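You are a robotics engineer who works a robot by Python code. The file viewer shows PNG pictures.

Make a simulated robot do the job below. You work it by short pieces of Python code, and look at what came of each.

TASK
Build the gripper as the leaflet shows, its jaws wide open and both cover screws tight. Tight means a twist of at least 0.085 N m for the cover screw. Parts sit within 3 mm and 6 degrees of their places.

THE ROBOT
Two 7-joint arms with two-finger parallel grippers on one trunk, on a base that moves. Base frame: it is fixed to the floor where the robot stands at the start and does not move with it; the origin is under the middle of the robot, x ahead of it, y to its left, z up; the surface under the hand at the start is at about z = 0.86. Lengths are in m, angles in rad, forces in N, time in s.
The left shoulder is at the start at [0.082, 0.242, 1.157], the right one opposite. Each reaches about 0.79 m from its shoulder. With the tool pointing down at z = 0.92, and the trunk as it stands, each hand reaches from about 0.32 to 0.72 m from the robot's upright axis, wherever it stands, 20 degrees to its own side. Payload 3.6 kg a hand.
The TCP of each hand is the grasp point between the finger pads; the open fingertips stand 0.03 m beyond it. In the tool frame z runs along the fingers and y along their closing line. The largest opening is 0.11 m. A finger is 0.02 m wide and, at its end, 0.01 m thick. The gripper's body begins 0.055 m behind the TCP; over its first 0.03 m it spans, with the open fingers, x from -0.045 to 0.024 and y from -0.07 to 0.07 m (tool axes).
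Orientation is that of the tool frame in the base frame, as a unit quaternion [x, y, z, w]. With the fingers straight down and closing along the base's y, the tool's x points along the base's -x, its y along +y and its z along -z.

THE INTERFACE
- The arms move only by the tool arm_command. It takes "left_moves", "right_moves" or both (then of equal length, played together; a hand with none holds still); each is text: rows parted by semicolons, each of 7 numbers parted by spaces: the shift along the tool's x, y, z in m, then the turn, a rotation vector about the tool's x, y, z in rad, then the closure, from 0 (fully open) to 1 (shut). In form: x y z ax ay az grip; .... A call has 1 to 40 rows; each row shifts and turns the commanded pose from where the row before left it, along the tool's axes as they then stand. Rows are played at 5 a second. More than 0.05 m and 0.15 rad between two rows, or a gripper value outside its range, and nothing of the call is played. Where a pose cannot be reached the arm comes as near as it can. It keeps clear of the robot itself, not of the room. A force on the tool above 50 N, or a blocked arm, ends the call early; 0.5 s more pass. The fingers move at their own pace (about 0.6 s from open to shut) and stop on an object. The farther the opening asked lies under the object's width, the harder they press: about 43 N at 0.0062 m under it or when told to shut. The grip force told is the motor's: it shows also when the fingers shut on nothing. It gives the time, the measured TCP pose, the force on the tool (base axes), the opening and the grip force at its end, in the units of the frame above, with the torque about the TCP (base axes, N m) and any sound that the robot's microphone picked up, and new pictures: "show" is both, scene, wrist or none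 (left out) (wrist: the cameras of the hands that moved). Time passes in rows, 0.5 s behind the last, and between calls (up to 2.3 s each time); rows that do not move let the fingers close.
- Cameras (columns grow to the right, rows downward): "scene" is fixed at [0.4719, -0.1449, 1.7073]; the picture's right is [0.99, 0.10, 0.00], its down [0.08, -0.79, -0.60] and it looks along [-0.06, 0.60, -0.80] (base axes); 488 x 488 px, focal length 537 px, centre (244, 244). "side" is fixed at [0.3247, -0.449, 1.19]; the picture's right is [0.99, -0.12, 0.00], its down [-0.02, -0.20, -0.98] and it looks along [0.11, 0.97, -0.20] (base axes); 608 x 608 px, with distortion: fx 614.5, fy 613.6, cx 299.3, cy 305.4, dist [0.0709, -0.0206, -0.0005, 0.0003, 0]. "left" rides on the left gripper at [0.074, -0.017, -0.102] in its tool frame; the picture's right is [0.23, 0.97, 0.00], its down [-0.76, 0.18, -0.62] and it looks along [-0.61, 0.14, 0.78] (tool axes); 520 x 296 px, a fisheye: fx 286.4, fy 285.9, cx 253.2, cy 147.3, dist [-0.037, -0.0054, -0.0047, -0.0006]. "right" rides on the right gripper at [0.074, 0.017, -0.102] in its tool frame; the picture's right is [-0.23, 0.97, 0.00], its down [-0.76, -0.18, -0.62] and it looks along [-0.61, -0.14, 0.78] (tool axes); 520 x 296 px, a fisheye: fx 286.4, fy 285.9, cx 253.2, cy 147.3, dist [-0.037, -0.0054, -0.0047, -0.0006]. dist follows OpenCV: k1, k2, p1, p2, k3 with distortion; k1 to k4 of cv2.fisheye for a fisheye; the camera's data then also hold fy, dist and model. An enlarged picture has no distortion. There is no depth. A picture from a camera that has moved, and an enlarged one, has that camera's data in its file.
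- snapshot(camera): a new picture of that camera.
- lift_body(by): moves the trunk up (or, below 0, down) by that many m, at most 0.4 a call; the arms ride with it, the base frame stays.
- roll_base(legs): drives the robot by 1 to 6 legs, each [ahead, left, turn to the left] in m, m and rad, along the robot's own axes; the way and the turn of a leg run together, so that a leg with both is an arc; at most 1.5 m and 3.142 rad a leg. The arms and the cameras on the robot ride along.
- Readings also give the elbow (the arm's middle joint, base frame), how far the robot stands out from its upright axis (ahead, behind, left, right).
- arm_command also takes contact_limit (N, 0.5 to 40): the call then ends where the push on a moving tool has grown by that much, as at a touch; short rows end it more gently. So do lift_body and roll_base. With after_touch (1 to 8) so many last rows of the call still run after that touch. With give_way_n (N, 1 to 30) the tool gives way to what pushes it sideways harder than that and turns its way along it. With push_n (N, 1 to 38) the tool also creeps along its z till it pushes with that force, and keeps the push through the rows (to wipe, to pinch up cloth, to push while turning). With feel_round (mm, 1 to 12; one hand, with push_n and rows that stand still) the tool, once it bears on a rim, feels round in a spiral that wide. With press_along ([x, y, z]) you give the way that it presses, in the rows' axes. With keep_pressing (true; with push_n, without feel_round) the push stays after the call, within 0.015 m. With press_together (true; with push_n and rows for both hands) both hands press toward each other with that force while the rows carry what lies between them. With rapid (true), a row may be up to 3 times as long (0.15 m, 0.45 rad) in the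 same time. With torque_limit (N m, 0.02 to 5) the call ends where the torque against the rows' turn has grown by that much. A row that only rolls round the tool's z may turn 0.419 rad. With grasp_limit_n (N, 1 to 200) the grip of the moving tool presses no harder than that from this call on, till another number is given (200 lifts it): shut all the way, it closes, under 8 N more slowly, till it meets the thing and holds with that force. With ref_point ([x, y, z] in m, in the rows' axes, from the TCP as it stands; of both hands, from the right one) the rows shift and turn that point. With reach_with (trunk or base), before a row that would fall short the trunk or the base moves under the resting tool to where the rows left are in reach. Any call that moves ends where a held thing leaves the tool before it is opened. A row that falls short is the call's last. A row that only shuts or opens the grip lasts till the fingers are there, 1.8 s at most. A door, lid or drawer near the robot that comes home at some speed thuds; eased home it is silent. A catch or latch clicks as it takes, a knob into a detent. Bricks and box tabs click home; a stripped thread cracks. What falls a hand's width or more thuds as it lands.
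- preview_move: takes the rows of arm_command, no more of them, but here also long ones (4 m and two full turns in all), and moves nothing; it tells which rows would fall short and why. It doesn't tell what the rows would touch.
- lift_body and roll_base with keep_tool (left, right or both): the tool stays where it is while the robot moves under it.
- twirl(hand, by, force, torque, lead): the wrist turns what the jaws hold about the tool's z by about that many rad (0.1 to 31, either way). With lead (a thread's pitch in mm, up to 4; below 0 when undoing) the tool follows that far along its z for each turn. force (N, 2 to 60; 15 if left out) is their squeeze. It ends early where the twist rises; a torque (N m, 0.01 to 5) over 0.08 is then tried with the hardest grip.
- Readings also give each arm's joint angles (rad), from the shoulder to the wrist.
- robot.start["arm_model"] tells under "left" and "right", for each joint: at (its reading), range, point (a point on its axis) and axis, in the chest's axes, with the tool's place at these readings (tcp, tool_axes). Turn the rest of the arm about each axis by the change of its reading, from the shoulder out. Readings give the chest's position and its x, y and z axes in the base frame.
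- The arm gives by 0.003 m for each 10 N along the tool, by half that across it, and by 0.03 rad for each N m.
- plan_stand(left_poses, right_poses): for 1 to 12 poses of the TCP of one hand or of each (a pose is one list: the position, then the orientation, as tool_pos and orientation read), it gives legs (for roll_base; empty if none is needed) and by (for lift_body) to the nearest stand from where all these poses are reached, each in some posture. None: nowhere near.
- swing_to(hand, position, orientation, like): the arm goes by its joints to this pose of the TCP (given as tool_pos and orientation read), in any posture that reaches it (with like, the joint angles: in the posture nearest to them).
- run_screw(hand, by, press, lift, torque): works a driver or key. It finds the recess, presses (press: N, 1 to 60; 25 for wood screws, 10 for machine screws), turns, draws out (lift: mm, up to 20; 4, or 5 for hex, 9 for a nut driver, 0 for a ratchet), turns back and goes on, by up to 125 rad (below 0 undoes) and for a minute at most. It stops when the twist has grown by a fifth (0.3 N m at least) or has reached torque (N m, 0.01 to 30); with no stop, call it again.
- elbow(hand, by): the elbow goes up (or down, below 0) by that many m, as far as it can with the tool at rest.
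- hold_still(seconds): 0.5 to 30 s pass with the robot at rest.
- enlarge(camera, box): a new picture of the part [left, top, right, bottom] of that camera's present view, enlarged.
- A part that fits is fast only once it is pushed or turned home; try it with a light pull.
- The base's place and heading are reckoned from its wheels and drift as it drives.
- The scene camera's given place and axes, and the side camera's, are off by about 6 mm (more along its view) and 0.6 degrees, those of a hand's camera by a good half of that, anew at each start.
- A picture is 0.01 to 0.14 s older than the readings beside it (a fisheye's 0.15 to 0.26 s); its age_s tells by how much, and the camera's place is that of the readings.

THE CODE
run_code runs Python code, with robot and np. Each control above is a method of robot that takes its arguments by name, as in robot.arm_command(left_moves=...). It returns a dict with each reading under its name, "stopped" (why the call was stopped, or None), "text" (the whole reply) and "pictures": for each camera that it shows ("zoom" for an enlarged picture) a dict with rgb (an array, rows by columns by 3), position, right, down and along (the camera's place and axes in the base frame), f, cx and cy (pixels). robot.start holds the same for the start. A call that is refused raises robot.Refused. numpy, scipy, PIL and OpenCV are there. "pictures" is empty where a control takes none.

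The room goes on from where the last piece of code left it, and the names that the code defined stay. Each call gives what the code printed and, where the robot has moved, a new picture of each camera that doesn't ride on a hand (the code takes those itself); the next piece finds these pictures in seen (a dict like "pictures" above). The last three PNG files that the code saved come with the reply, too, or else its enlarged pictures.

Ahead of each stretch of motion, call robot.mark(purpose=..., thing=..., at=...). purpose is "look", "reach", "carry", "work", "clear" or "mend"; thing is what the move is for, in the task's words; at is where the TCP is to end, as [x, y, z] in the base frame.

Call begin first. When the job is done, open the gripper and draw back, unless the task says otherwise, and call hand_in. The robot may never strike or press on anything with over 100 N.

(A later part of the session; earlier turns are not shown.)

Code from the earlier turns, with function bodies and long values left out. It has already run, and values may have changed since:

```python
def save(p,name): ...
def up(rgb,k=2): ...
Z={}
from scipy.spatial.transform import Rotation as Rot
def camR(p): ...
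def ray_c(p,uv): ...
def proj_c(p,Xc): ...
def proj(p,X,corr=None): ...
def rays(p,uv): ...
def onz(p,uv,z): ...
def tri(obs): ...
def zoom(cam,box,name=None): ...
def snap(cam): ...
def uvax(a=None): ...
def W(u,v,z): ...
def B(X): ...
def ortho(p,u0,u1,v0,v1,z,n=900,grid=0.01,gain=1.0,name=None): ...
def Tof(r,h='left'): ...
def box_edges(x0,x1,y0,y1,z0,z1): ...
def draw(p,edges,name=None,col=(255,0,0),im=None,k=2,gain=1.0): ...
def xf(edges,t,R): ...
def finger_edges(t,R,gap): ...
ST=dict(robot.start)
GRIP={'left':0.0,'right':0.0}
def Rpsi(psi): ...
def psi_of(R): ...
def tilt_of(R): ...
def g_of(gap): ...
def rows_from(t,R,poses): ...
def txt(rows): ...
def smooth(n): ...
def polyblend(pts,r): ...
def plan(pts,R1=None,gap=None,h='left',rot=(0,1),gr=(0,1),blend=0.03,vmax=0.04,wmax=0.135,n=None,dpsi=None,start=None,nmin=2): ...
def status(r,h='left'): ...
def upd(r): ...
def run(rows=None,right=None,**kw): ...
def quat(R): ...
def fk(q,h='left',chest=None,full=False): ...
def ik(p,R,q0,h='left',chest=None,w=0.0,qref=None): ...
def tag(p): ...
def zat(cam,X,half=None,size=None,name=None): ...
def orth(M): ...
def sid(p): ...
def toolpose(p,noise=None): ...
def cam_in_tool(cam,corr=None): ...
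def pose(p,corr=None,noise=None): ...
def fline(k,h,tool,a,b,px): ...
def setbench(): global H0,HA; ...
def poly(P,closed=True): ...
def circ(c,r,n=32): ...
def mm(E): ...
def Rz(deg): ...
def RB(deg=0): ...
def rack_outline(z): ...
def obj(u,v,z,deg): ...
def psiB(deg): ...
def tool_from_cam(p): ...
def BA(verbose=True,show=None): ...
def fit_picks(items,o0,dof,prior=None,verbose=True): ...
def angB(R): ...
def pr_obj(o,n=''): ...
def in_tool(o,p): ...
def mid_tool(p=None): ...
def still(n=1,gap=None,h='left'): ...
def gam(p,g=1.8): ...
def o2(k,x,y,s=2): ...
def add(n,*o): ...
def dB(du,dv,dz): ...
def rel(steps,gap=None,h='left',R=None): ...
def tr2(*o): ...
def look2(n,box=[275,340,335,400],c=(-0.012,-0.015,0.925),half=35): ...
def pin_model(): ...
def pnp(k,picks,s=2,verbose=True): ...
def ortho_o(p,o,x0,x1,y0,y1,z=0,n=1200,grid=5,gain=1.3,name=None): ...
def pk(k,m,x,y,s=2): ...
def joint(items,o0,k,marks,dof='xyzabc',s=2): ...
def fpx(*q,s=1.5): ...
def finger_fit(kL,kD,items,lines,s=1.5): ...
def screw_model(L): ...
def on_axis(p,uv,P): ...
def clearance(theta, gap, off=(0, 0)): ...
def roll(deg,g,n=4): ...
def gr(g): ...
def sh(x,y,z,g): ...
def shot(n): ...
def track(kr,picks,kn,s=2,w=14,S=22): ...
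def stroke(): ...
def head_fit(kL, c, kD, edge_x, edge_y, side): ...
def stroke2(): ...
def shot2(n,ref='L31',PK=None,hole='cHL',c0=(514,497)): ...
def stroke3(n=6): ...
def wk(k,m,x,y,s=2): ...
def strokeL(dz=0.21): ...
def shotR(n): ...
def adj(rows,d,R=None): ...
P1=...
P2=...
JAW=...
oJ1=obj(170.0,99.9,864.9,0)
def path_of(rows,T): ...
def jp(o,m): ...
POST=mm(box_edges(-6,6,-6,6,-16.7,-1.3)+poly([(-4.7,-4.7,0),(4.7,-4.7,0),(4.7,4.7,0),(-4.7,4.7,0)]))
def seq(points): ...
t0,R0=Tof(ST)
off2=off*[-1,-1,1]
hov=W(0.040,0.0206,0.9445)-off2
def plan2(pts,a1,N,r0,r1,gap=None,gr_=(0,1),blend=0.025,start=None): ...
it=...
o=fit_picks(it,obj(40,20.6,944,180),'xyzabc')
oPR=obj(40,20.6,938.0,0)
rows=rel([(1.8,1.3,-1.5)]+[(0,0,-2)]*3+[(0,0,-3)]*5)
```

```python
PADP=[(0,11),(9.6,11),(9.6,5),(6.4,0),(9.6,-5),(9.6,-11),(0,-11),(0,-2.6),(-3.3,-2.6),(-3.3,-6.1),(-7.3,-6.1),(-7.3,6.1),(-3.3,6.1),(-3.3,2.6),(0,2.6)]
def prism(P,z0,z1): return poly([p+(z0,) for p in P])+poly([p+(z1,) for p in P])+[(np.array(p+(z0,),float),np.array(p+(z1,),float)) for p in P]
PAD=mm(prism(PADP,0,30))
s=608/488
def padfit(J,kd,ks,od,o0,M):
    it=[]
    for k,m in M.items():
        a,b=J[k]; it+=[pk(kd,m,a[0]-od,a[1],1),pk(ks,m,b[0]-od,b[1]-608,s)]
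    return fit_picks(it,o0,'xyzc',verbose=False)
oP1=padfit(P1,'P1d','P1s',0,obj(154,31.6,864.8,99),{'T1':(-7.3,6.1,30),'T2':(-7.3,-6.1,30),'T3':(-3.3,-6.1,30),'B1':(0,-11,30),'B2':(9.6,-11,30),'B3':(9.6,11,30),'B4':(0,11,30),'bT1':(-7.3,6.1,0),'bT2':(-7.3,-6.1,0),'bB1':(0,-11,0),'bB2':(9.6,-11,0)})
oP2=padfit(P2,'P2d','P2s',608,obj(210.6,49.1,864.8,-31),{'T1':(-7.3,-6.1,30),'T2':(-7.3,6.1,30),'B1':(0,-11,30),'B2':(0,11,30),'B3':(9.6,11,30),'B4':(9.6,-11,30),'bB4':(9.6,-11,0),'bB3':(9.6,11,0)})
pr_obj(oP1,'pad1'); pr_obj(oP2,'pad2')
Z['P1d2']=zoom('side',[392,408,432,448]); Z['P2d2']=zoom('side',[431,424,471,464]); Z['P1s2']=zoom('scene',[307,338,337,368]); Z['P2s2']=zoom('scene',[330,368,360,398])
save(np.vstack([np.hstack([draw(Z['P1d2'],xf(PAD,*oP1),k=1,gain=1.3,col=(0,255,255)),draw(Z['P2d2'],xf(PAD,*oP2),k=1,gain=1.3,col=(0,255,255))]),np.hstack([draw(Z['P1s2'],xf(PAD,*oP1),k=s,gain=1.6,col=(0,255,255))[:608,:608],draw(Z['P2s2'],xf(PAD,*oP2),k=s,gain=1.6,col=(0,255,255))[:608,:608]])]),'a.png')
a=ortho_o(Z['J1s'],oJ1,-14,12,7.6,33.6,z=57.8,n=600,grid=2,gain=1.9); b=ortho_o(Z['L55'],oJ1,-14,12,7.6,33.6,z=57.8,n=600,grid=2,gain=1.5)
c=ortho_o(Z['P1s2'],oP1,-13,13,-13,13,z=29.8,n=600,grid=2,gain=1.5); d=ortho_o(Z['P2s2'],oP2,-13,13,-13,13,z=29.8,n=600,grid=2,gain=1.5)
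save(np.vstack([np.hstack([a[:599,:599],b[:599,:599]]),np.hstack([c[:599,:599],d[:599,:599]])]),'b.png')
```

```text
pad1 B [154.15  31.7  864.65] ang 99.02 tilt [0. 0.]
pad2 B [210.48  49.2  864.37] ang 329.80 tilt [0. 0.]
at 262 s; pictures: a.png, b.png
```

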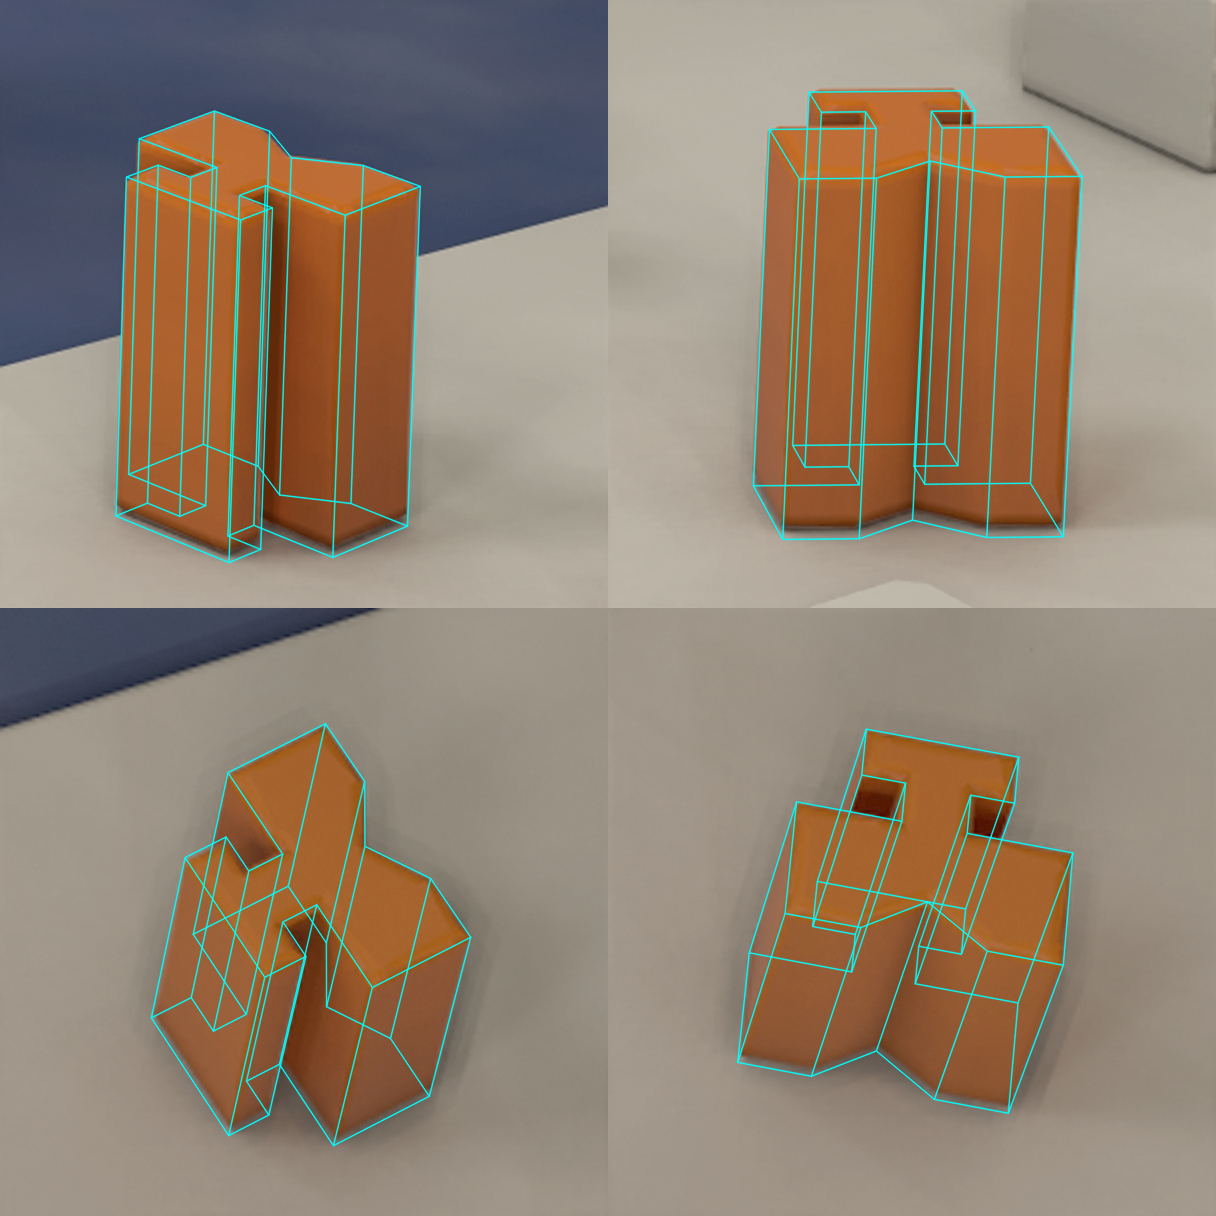

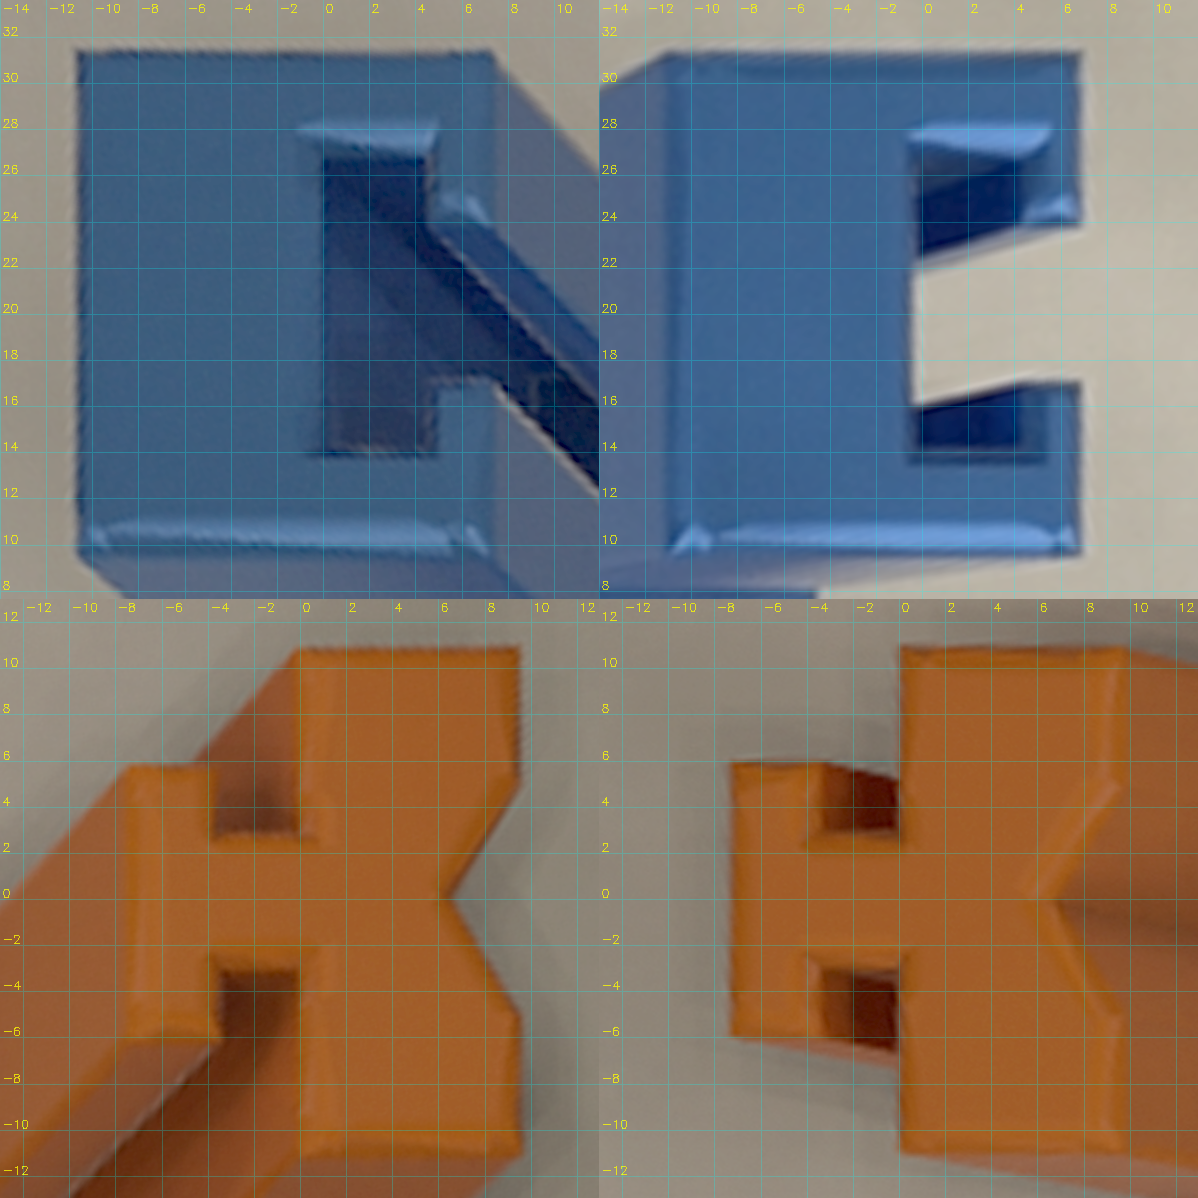

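```python
t0,R0=Tof(ST)
pGP1=jp(oP1,(11.3,0,30-14+30)); print(B(pGP1)*1e3)
g36=g_of(0.036)
rows_clear=np.vstack([gr(g36),sh(0,0,-8,g36),sh(0,0,-19,g36)])
GRIP['left']=g36
tl=t0+[0,0,0.027]
def to_pad1(start):
    t1=start[0]
    return plan2([t1+dB(12,0,12),pGP1+dB(-15,-6,95),pGP1+[0,0,0.055],pGP1+[0,0,0.026]],99.0,15,1,14,start=start,blend=0.03)
rows=to_pad1((tl,R0)); print(np.linalg.norm(rows[:,3:6],axis=1).max()); print(path_of(rows,(tl,R0)).round(1))
pv=robot.preview_move(left_moves=txt(np.vstack([rows_clear,rows])))['text']; print(pv)
if pv.startswith('every'):
    robot.mark(purpose='clear', thing='second jaw', at=tl.tolist())
    r=run(rows_clear)
    robot.mark(purpose='reach', thing='first pad', at=pGP1.tolist())
    rows=to_pad1(Tof(ST))
    r=run(np.vstack([rows,gr(rows[-1,6])]))
    Z['L64']=tag(zoom('left',[170,0,370,170])); save(up(gam(Z['L64'],1.4),2),'a.png')
    Z['D64']=zoom('side',[372,372,452,452]); save(draw(Z['D64'],finger_edges(*Tof(ST),0.036)+xf(PAD,*oP1),k=1.5,gain=1.4),'b.png')
    Z['JJd']=zoom('side',[275,315,370,410]); save(up(gam(Z['JJd'],1.4),2),'c.png')
```

```text
[152.3753  42.8639 910.6463]
0.1434983895519145
[[  44.4   -0.1 1015.2    0.3   36. ]
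 [  50.6    1.  1018.4    4.4   36. ]
 [  59.8    3.6 1020.3   12.7   36. ]
 [  71.1    7.8 1019.9   20.9   36. ]
 [  83.8   13.2 1017.6   29.1   36. ]
 [  97.6   19.3 1014.5   37.3   36. ]
 [ 112.2   25.8 1011.2   45.6   36. ]
 [ 126.6   32.1 1005.9   53.8   36. ]
 [ 138.6   37.3  996.4   62.    36. ]
 [ 145.8   40.2  983.2   70.2   36. ]
 [ 149.4   41.7  969.7   78.4   36. ]
 [ 151.2   42.4  957.8   86.7   36. ]
 [ 152.1   42.7  948.1   94.9   36. ]
 [ 152.3   42.8  941.    99.    36. ]
 [ 152.4   42.9  936.6   99.    36. ]]
every row is in reach
t=263.4 stop: None | pos [0.474  0.3485 1.0129] B [  43.7632    0.4111 1012.9   ] psi 294.34 tilt [0.32 0.07] F [-0.4, 0.2, 0.3] T [0.02, 0.01, 0.01] gap 0.0356 gf 0.0
  >> left joints allow a turn about the tool's z of: [0.524, -6.283]
t=266.9 stop: None | pos [0.557  0.2672 0.934 ] B [152.0271  42.5731 934.    ] psi 33.46 tilt [-0.08 -0.14] F [-1.1, -0.2, 0.4] T [0.02, 0.0, 0.0] gap 0.0356 gf 0.1
  >> left joints allow a turn about the tool's z of: [2.094, -4.363]
at 267 s; pictures: scene, side, a.png, b.png, c.png
```

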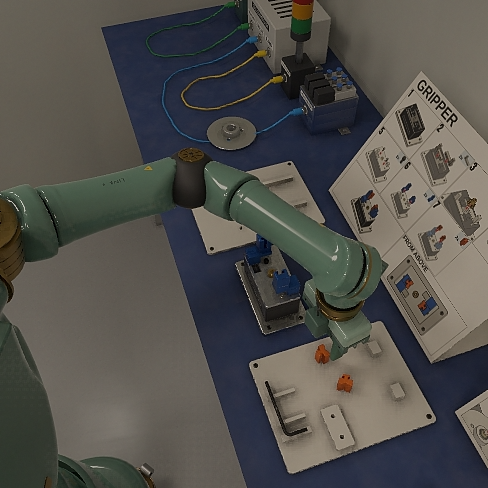

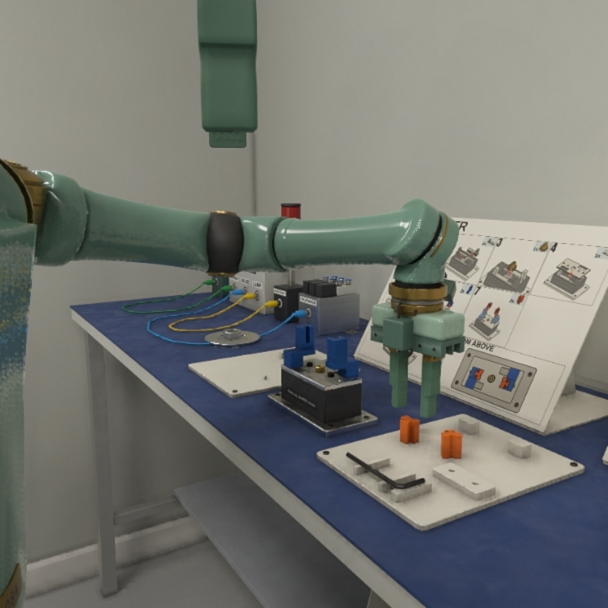

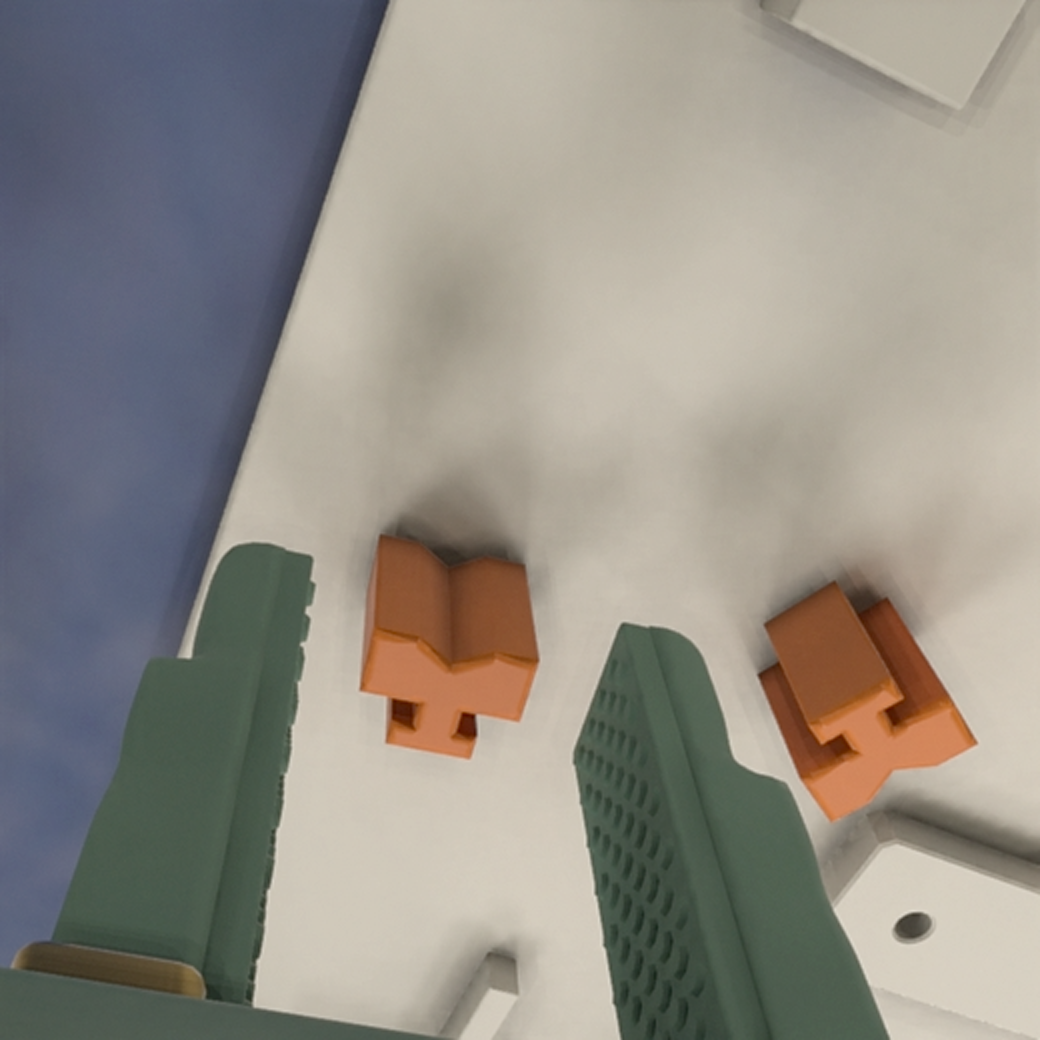

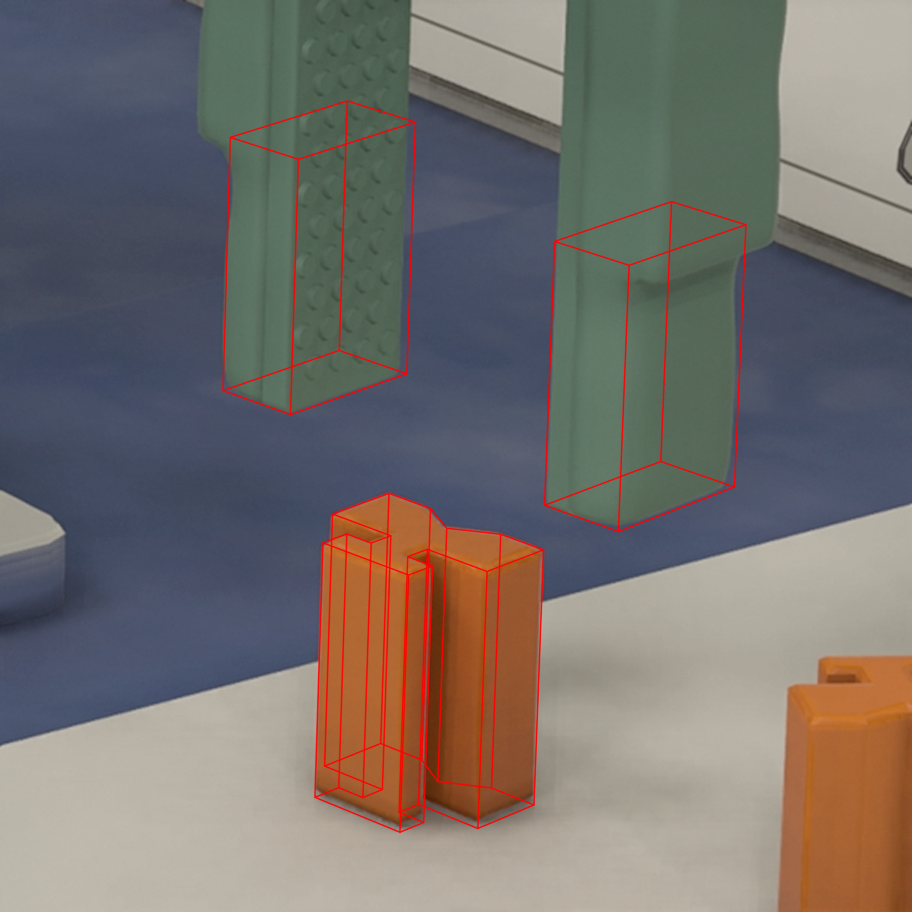

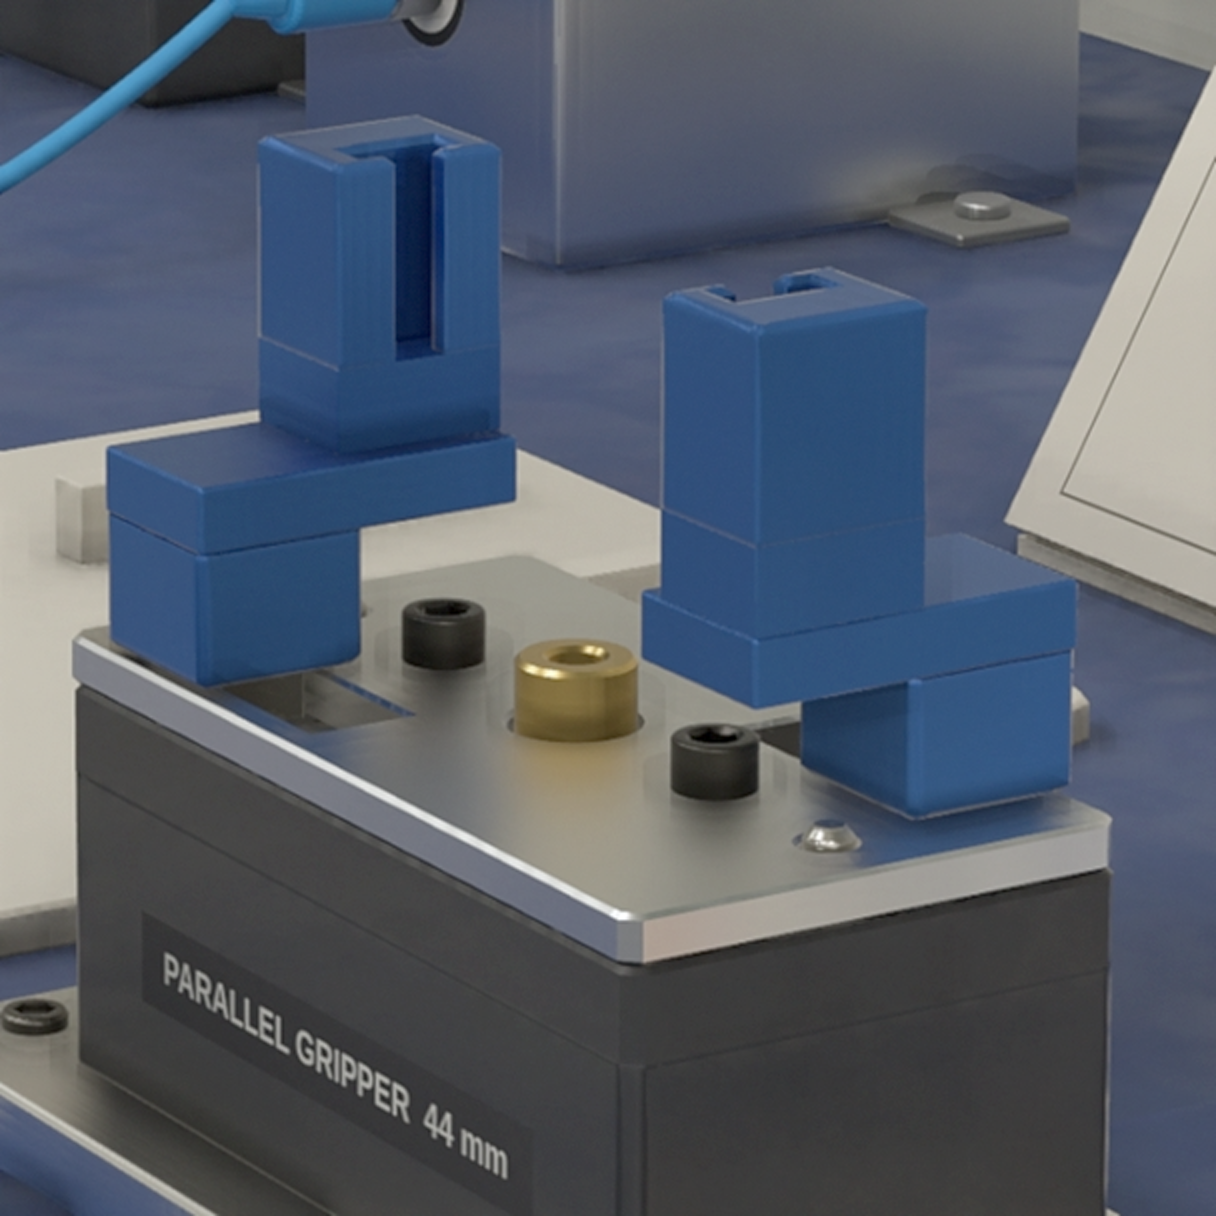

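```python
pk64=[(jp(oP1,(9.6,11,30)),374,629),(jp(oP1,(9.6,-11,30)),540,659),(jp(oP1,(0,-11,30)),520,722),(jp(oP1,(0,11,30)),360,689),(jp(oP1,(-7.3,6.1,30)),385,743),(jp(oP1,(-7.3,-6.1,30)),471,759),(jp(oP1,(9.6,11,0.8)),380,534),(jp(oP1,(9.6,-11,0.8)),525,563),(jp(oP2,(9.6,11,30)),977,743),(jp(oP2,(9.6,-11,30)),833,822)]
T=pnp('L64',pk64); pr_obj(T,'tool'); print('pad in tool',in_tool(oP1,Z['L64'])[0]*1e3)
oJL=obj(-39.9,-20.6,922.6,0); oJR=obj(40.2,20.6,922.4,180)
Z['JRd']=zoom('side',[312,330,372,390]); Z['JRs']=zat('scene',W(0.04,0.005,0.958),half=20); Z['JLd']=zoom('side',[272,320,332,380]); Z['JLs']=zat('scene',W(-0.04,-0.005,0.958),half=20)
save(np.hstack([draw(Z['JLd'],xf(JAW,*oJL),k=1.3,gain=1.5),draw(Z['JRd'],xf(JAW,*oJR),k=1.3,gain=1.5)]),'a.png')
save(np.hstack([draw(Z['JLs'],xf(JAW,*oJL),k=1.6,gain=1.9),draw(Z['JRs'],xf(JAW,*oJR),k=1.6,gain=1.9)]),'b.png')
```

```text
pnp res [ 0.4 -1.   0.2  1.2  0.1  0.3 -0.1  0.8 -0.2 -0.1  0.1  0.3  0.1 -1.4  0.2 -0.   0.1 -0.2 -1.5 -0.3] true-TCP [-0.49  1.11 -1.93] [ 0.04  0.03 -0.04]
tool B [150.81  42.58 932.07] ang 99.11 tilt [ 0.05 -0.13]
pad in tool [-11.1044   1.5392  67.4546]
at 267 s; pictures: a.png, b.png
```

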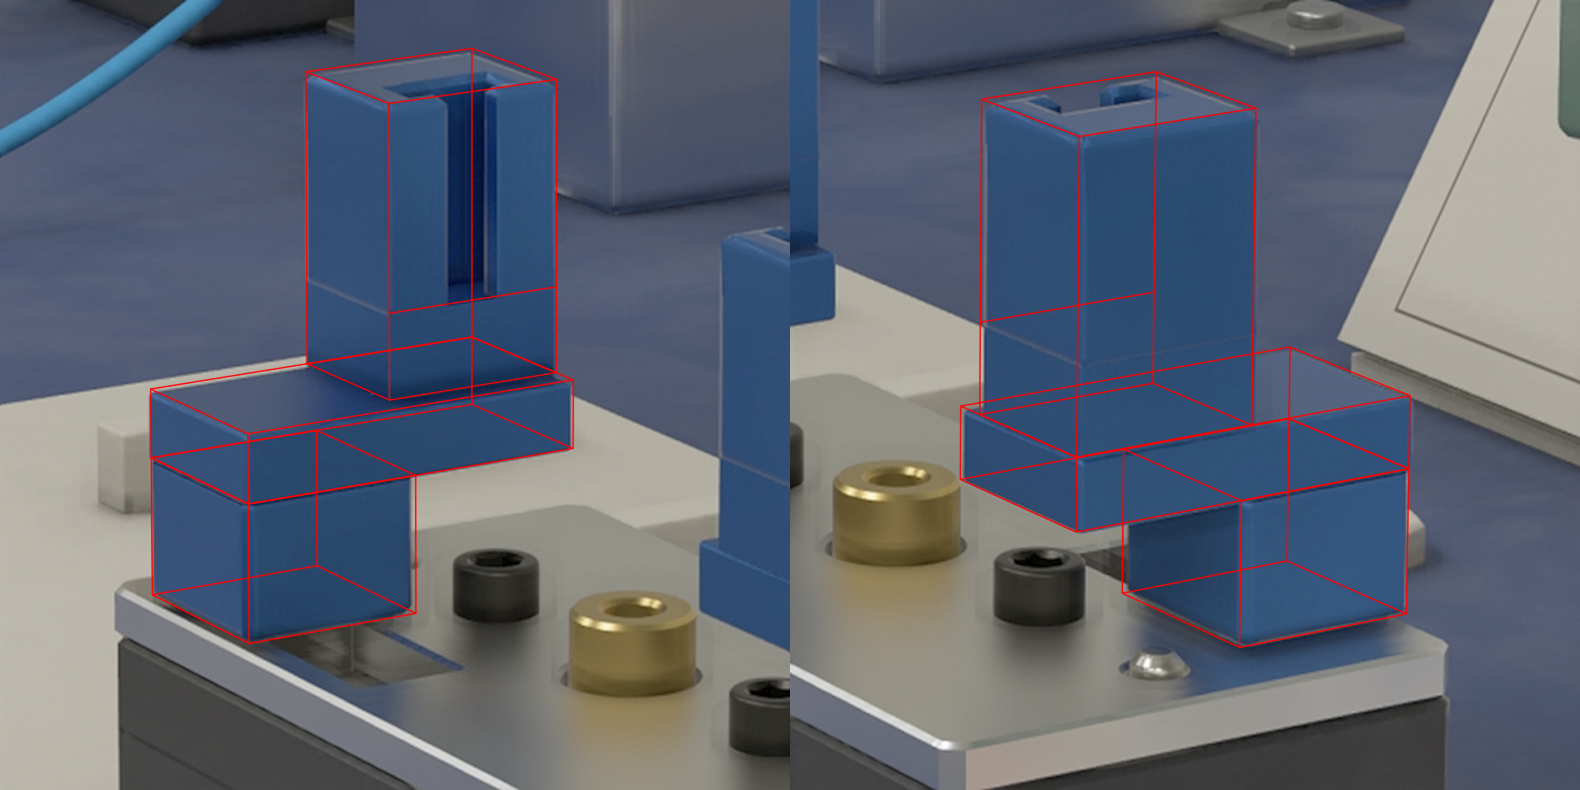

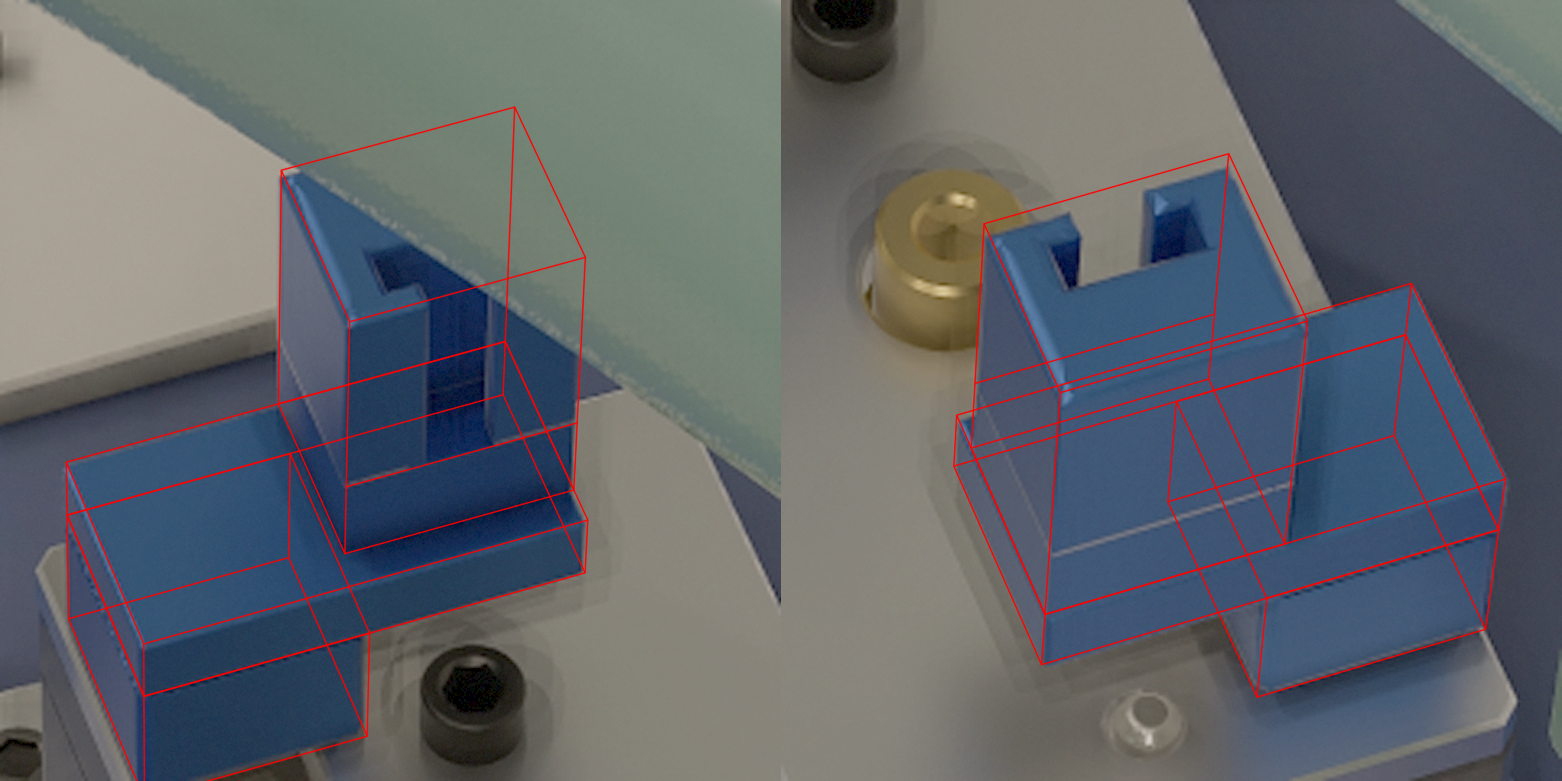

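```python
rows=rel([(1.0,-0.2,-7),(0.5,-0.1,-10),(0,0,-6),(0,0,0,0,0.016),(0,0,0)])
r=run(rows)
Z['L65']=tag(zoom('left',[190,50,330,190])); save(up(gam(Z['L65'],1.4),2),'a.png')
Z['D65']=zoom('side',[385,395,445,455]); save(draw(Z['D65'],xf(PAD,*oP1),k=1.5,gain=1.4,col=(0,255,255)),'b.png')
```

```text
t=268.8 stop: None | pos [0.5569 0.2673 0.9122] B [151.8948  42.5232 912.2   ] psi 33.46 tilt [-0.19 -0.18] F [-0.4, 0.1, 0.1] T [0.01, -0.02, -0.02] gap 0.0207 gf 33.9
  >> left joints allow a turn about the tool's z of: [1.92, -4.363]
at 269 s; pictures: scene, side, a.png, b.png
```

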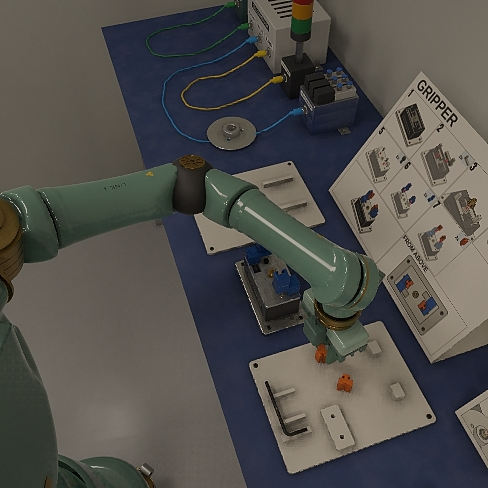

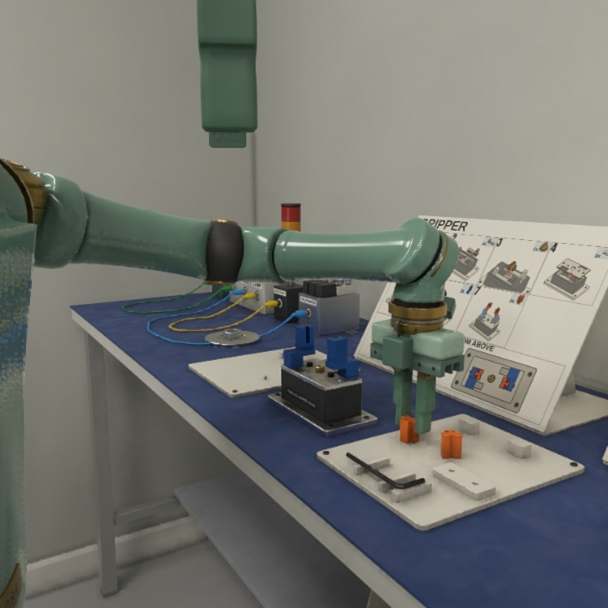

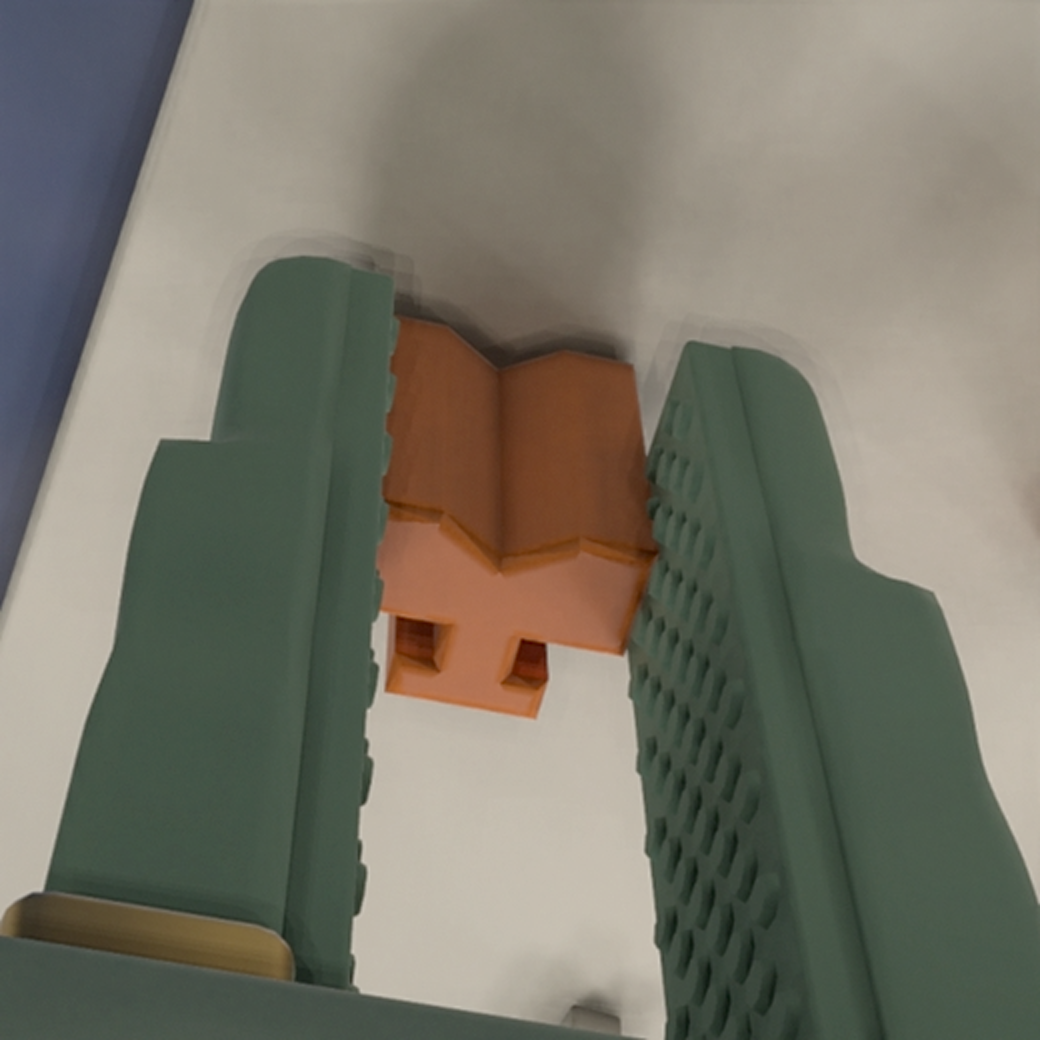

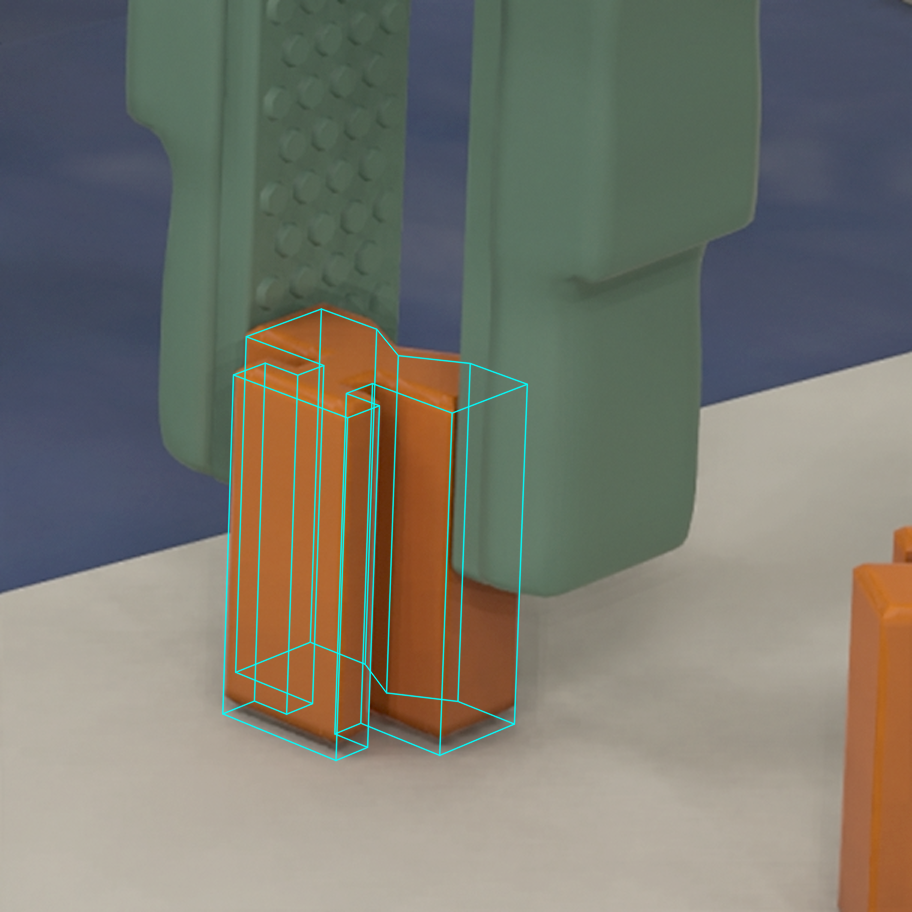

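```python
t0,R0=Tof(ST)
hov=W(0.0329-0.0110,0.0,0.9855+0.0467)
rows=plan2([t0+[0,0,0.06],t0+dB(-35,-12,125),hov+[0,0,0.022]+dB(20,6,0),hov+[0,0,0.014],hov],180,15,2,13,blend=0.025)
print(np.linalg.norm(rows[:,:3],axis=1).max(),np.linalg.norm(rows[:,3:6],axis=1).max()); print(path_of(rows,(t0,R0)).round(1))
robot.mark(purpose='carry', thing='first pad', at=W(0.0219,0,0.9564+0.0467).tolist())
r=run(np.vstack([rows,gr(rows[-1,6])]))
Z['L66']=tag(zoom('left',[190,30,330,170])); save(up(gam(Z['L66'],1.4),2),'a.png')
Z['D66']=zoom('side',[308,300,363,355]); save(up(gam(Z['D66'],1.4),2),'b.png')
Z['S66']=zat('scene',W(0.036,0.0,0.99),half=16); save(up(gam(Z['S66'],1.8),2),'c.png')
```

```text
0.02302551365815871 0.14111177380687112
[[ 151.9   42.5  918.3   99.1   16. ]
 [ 151.9   42.5  928.3   99.1   16. ]
 [ 151.9   42.5  941.9  103.2   16. ]
 [ 151.2   42.3  958.7  111.3   16. ]
 [ 147.1   40.9  977.8  119.4   16. ]
 [ 138.4   37.9  997.2  127.4   16. ]
 [ 127.7   34.2 1017.   135.5   16. ]
 [ 112.9   29.3 1033.9  143.6   16. ]
 [  93.1   22.7 1042.6  151.7   16. ]
 [  73.    16.2 1047.1  159.8   16. ]
 [  54.8   10.2 1050.9  167.9   16. ]
 [  38.8    5.1 1051.7  176.    16. ]
 [  26.8    1.5 1046.9  180.    16. ]
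 [  22.5    0.2 1038.2  180.    16. ]
 [  21.9   -0.  1032.2  180.    16. ]]
t=272.2 stop: None | pos [0.4646 0.3675 1.0318] B [  22.5781   -0.3318 1031.8   ] psi 114.08 tilt [0.09 0.35] F [0.2, 1.1, 0.1] T [0.0, 0.01, -0.01] gap 0.0207 gf 33.2
  >> left joints allow a turn about the tool's z of: [3.665, -3.142]
at 272 s; pictures: scene, side, a.png, b.png, c.png
```

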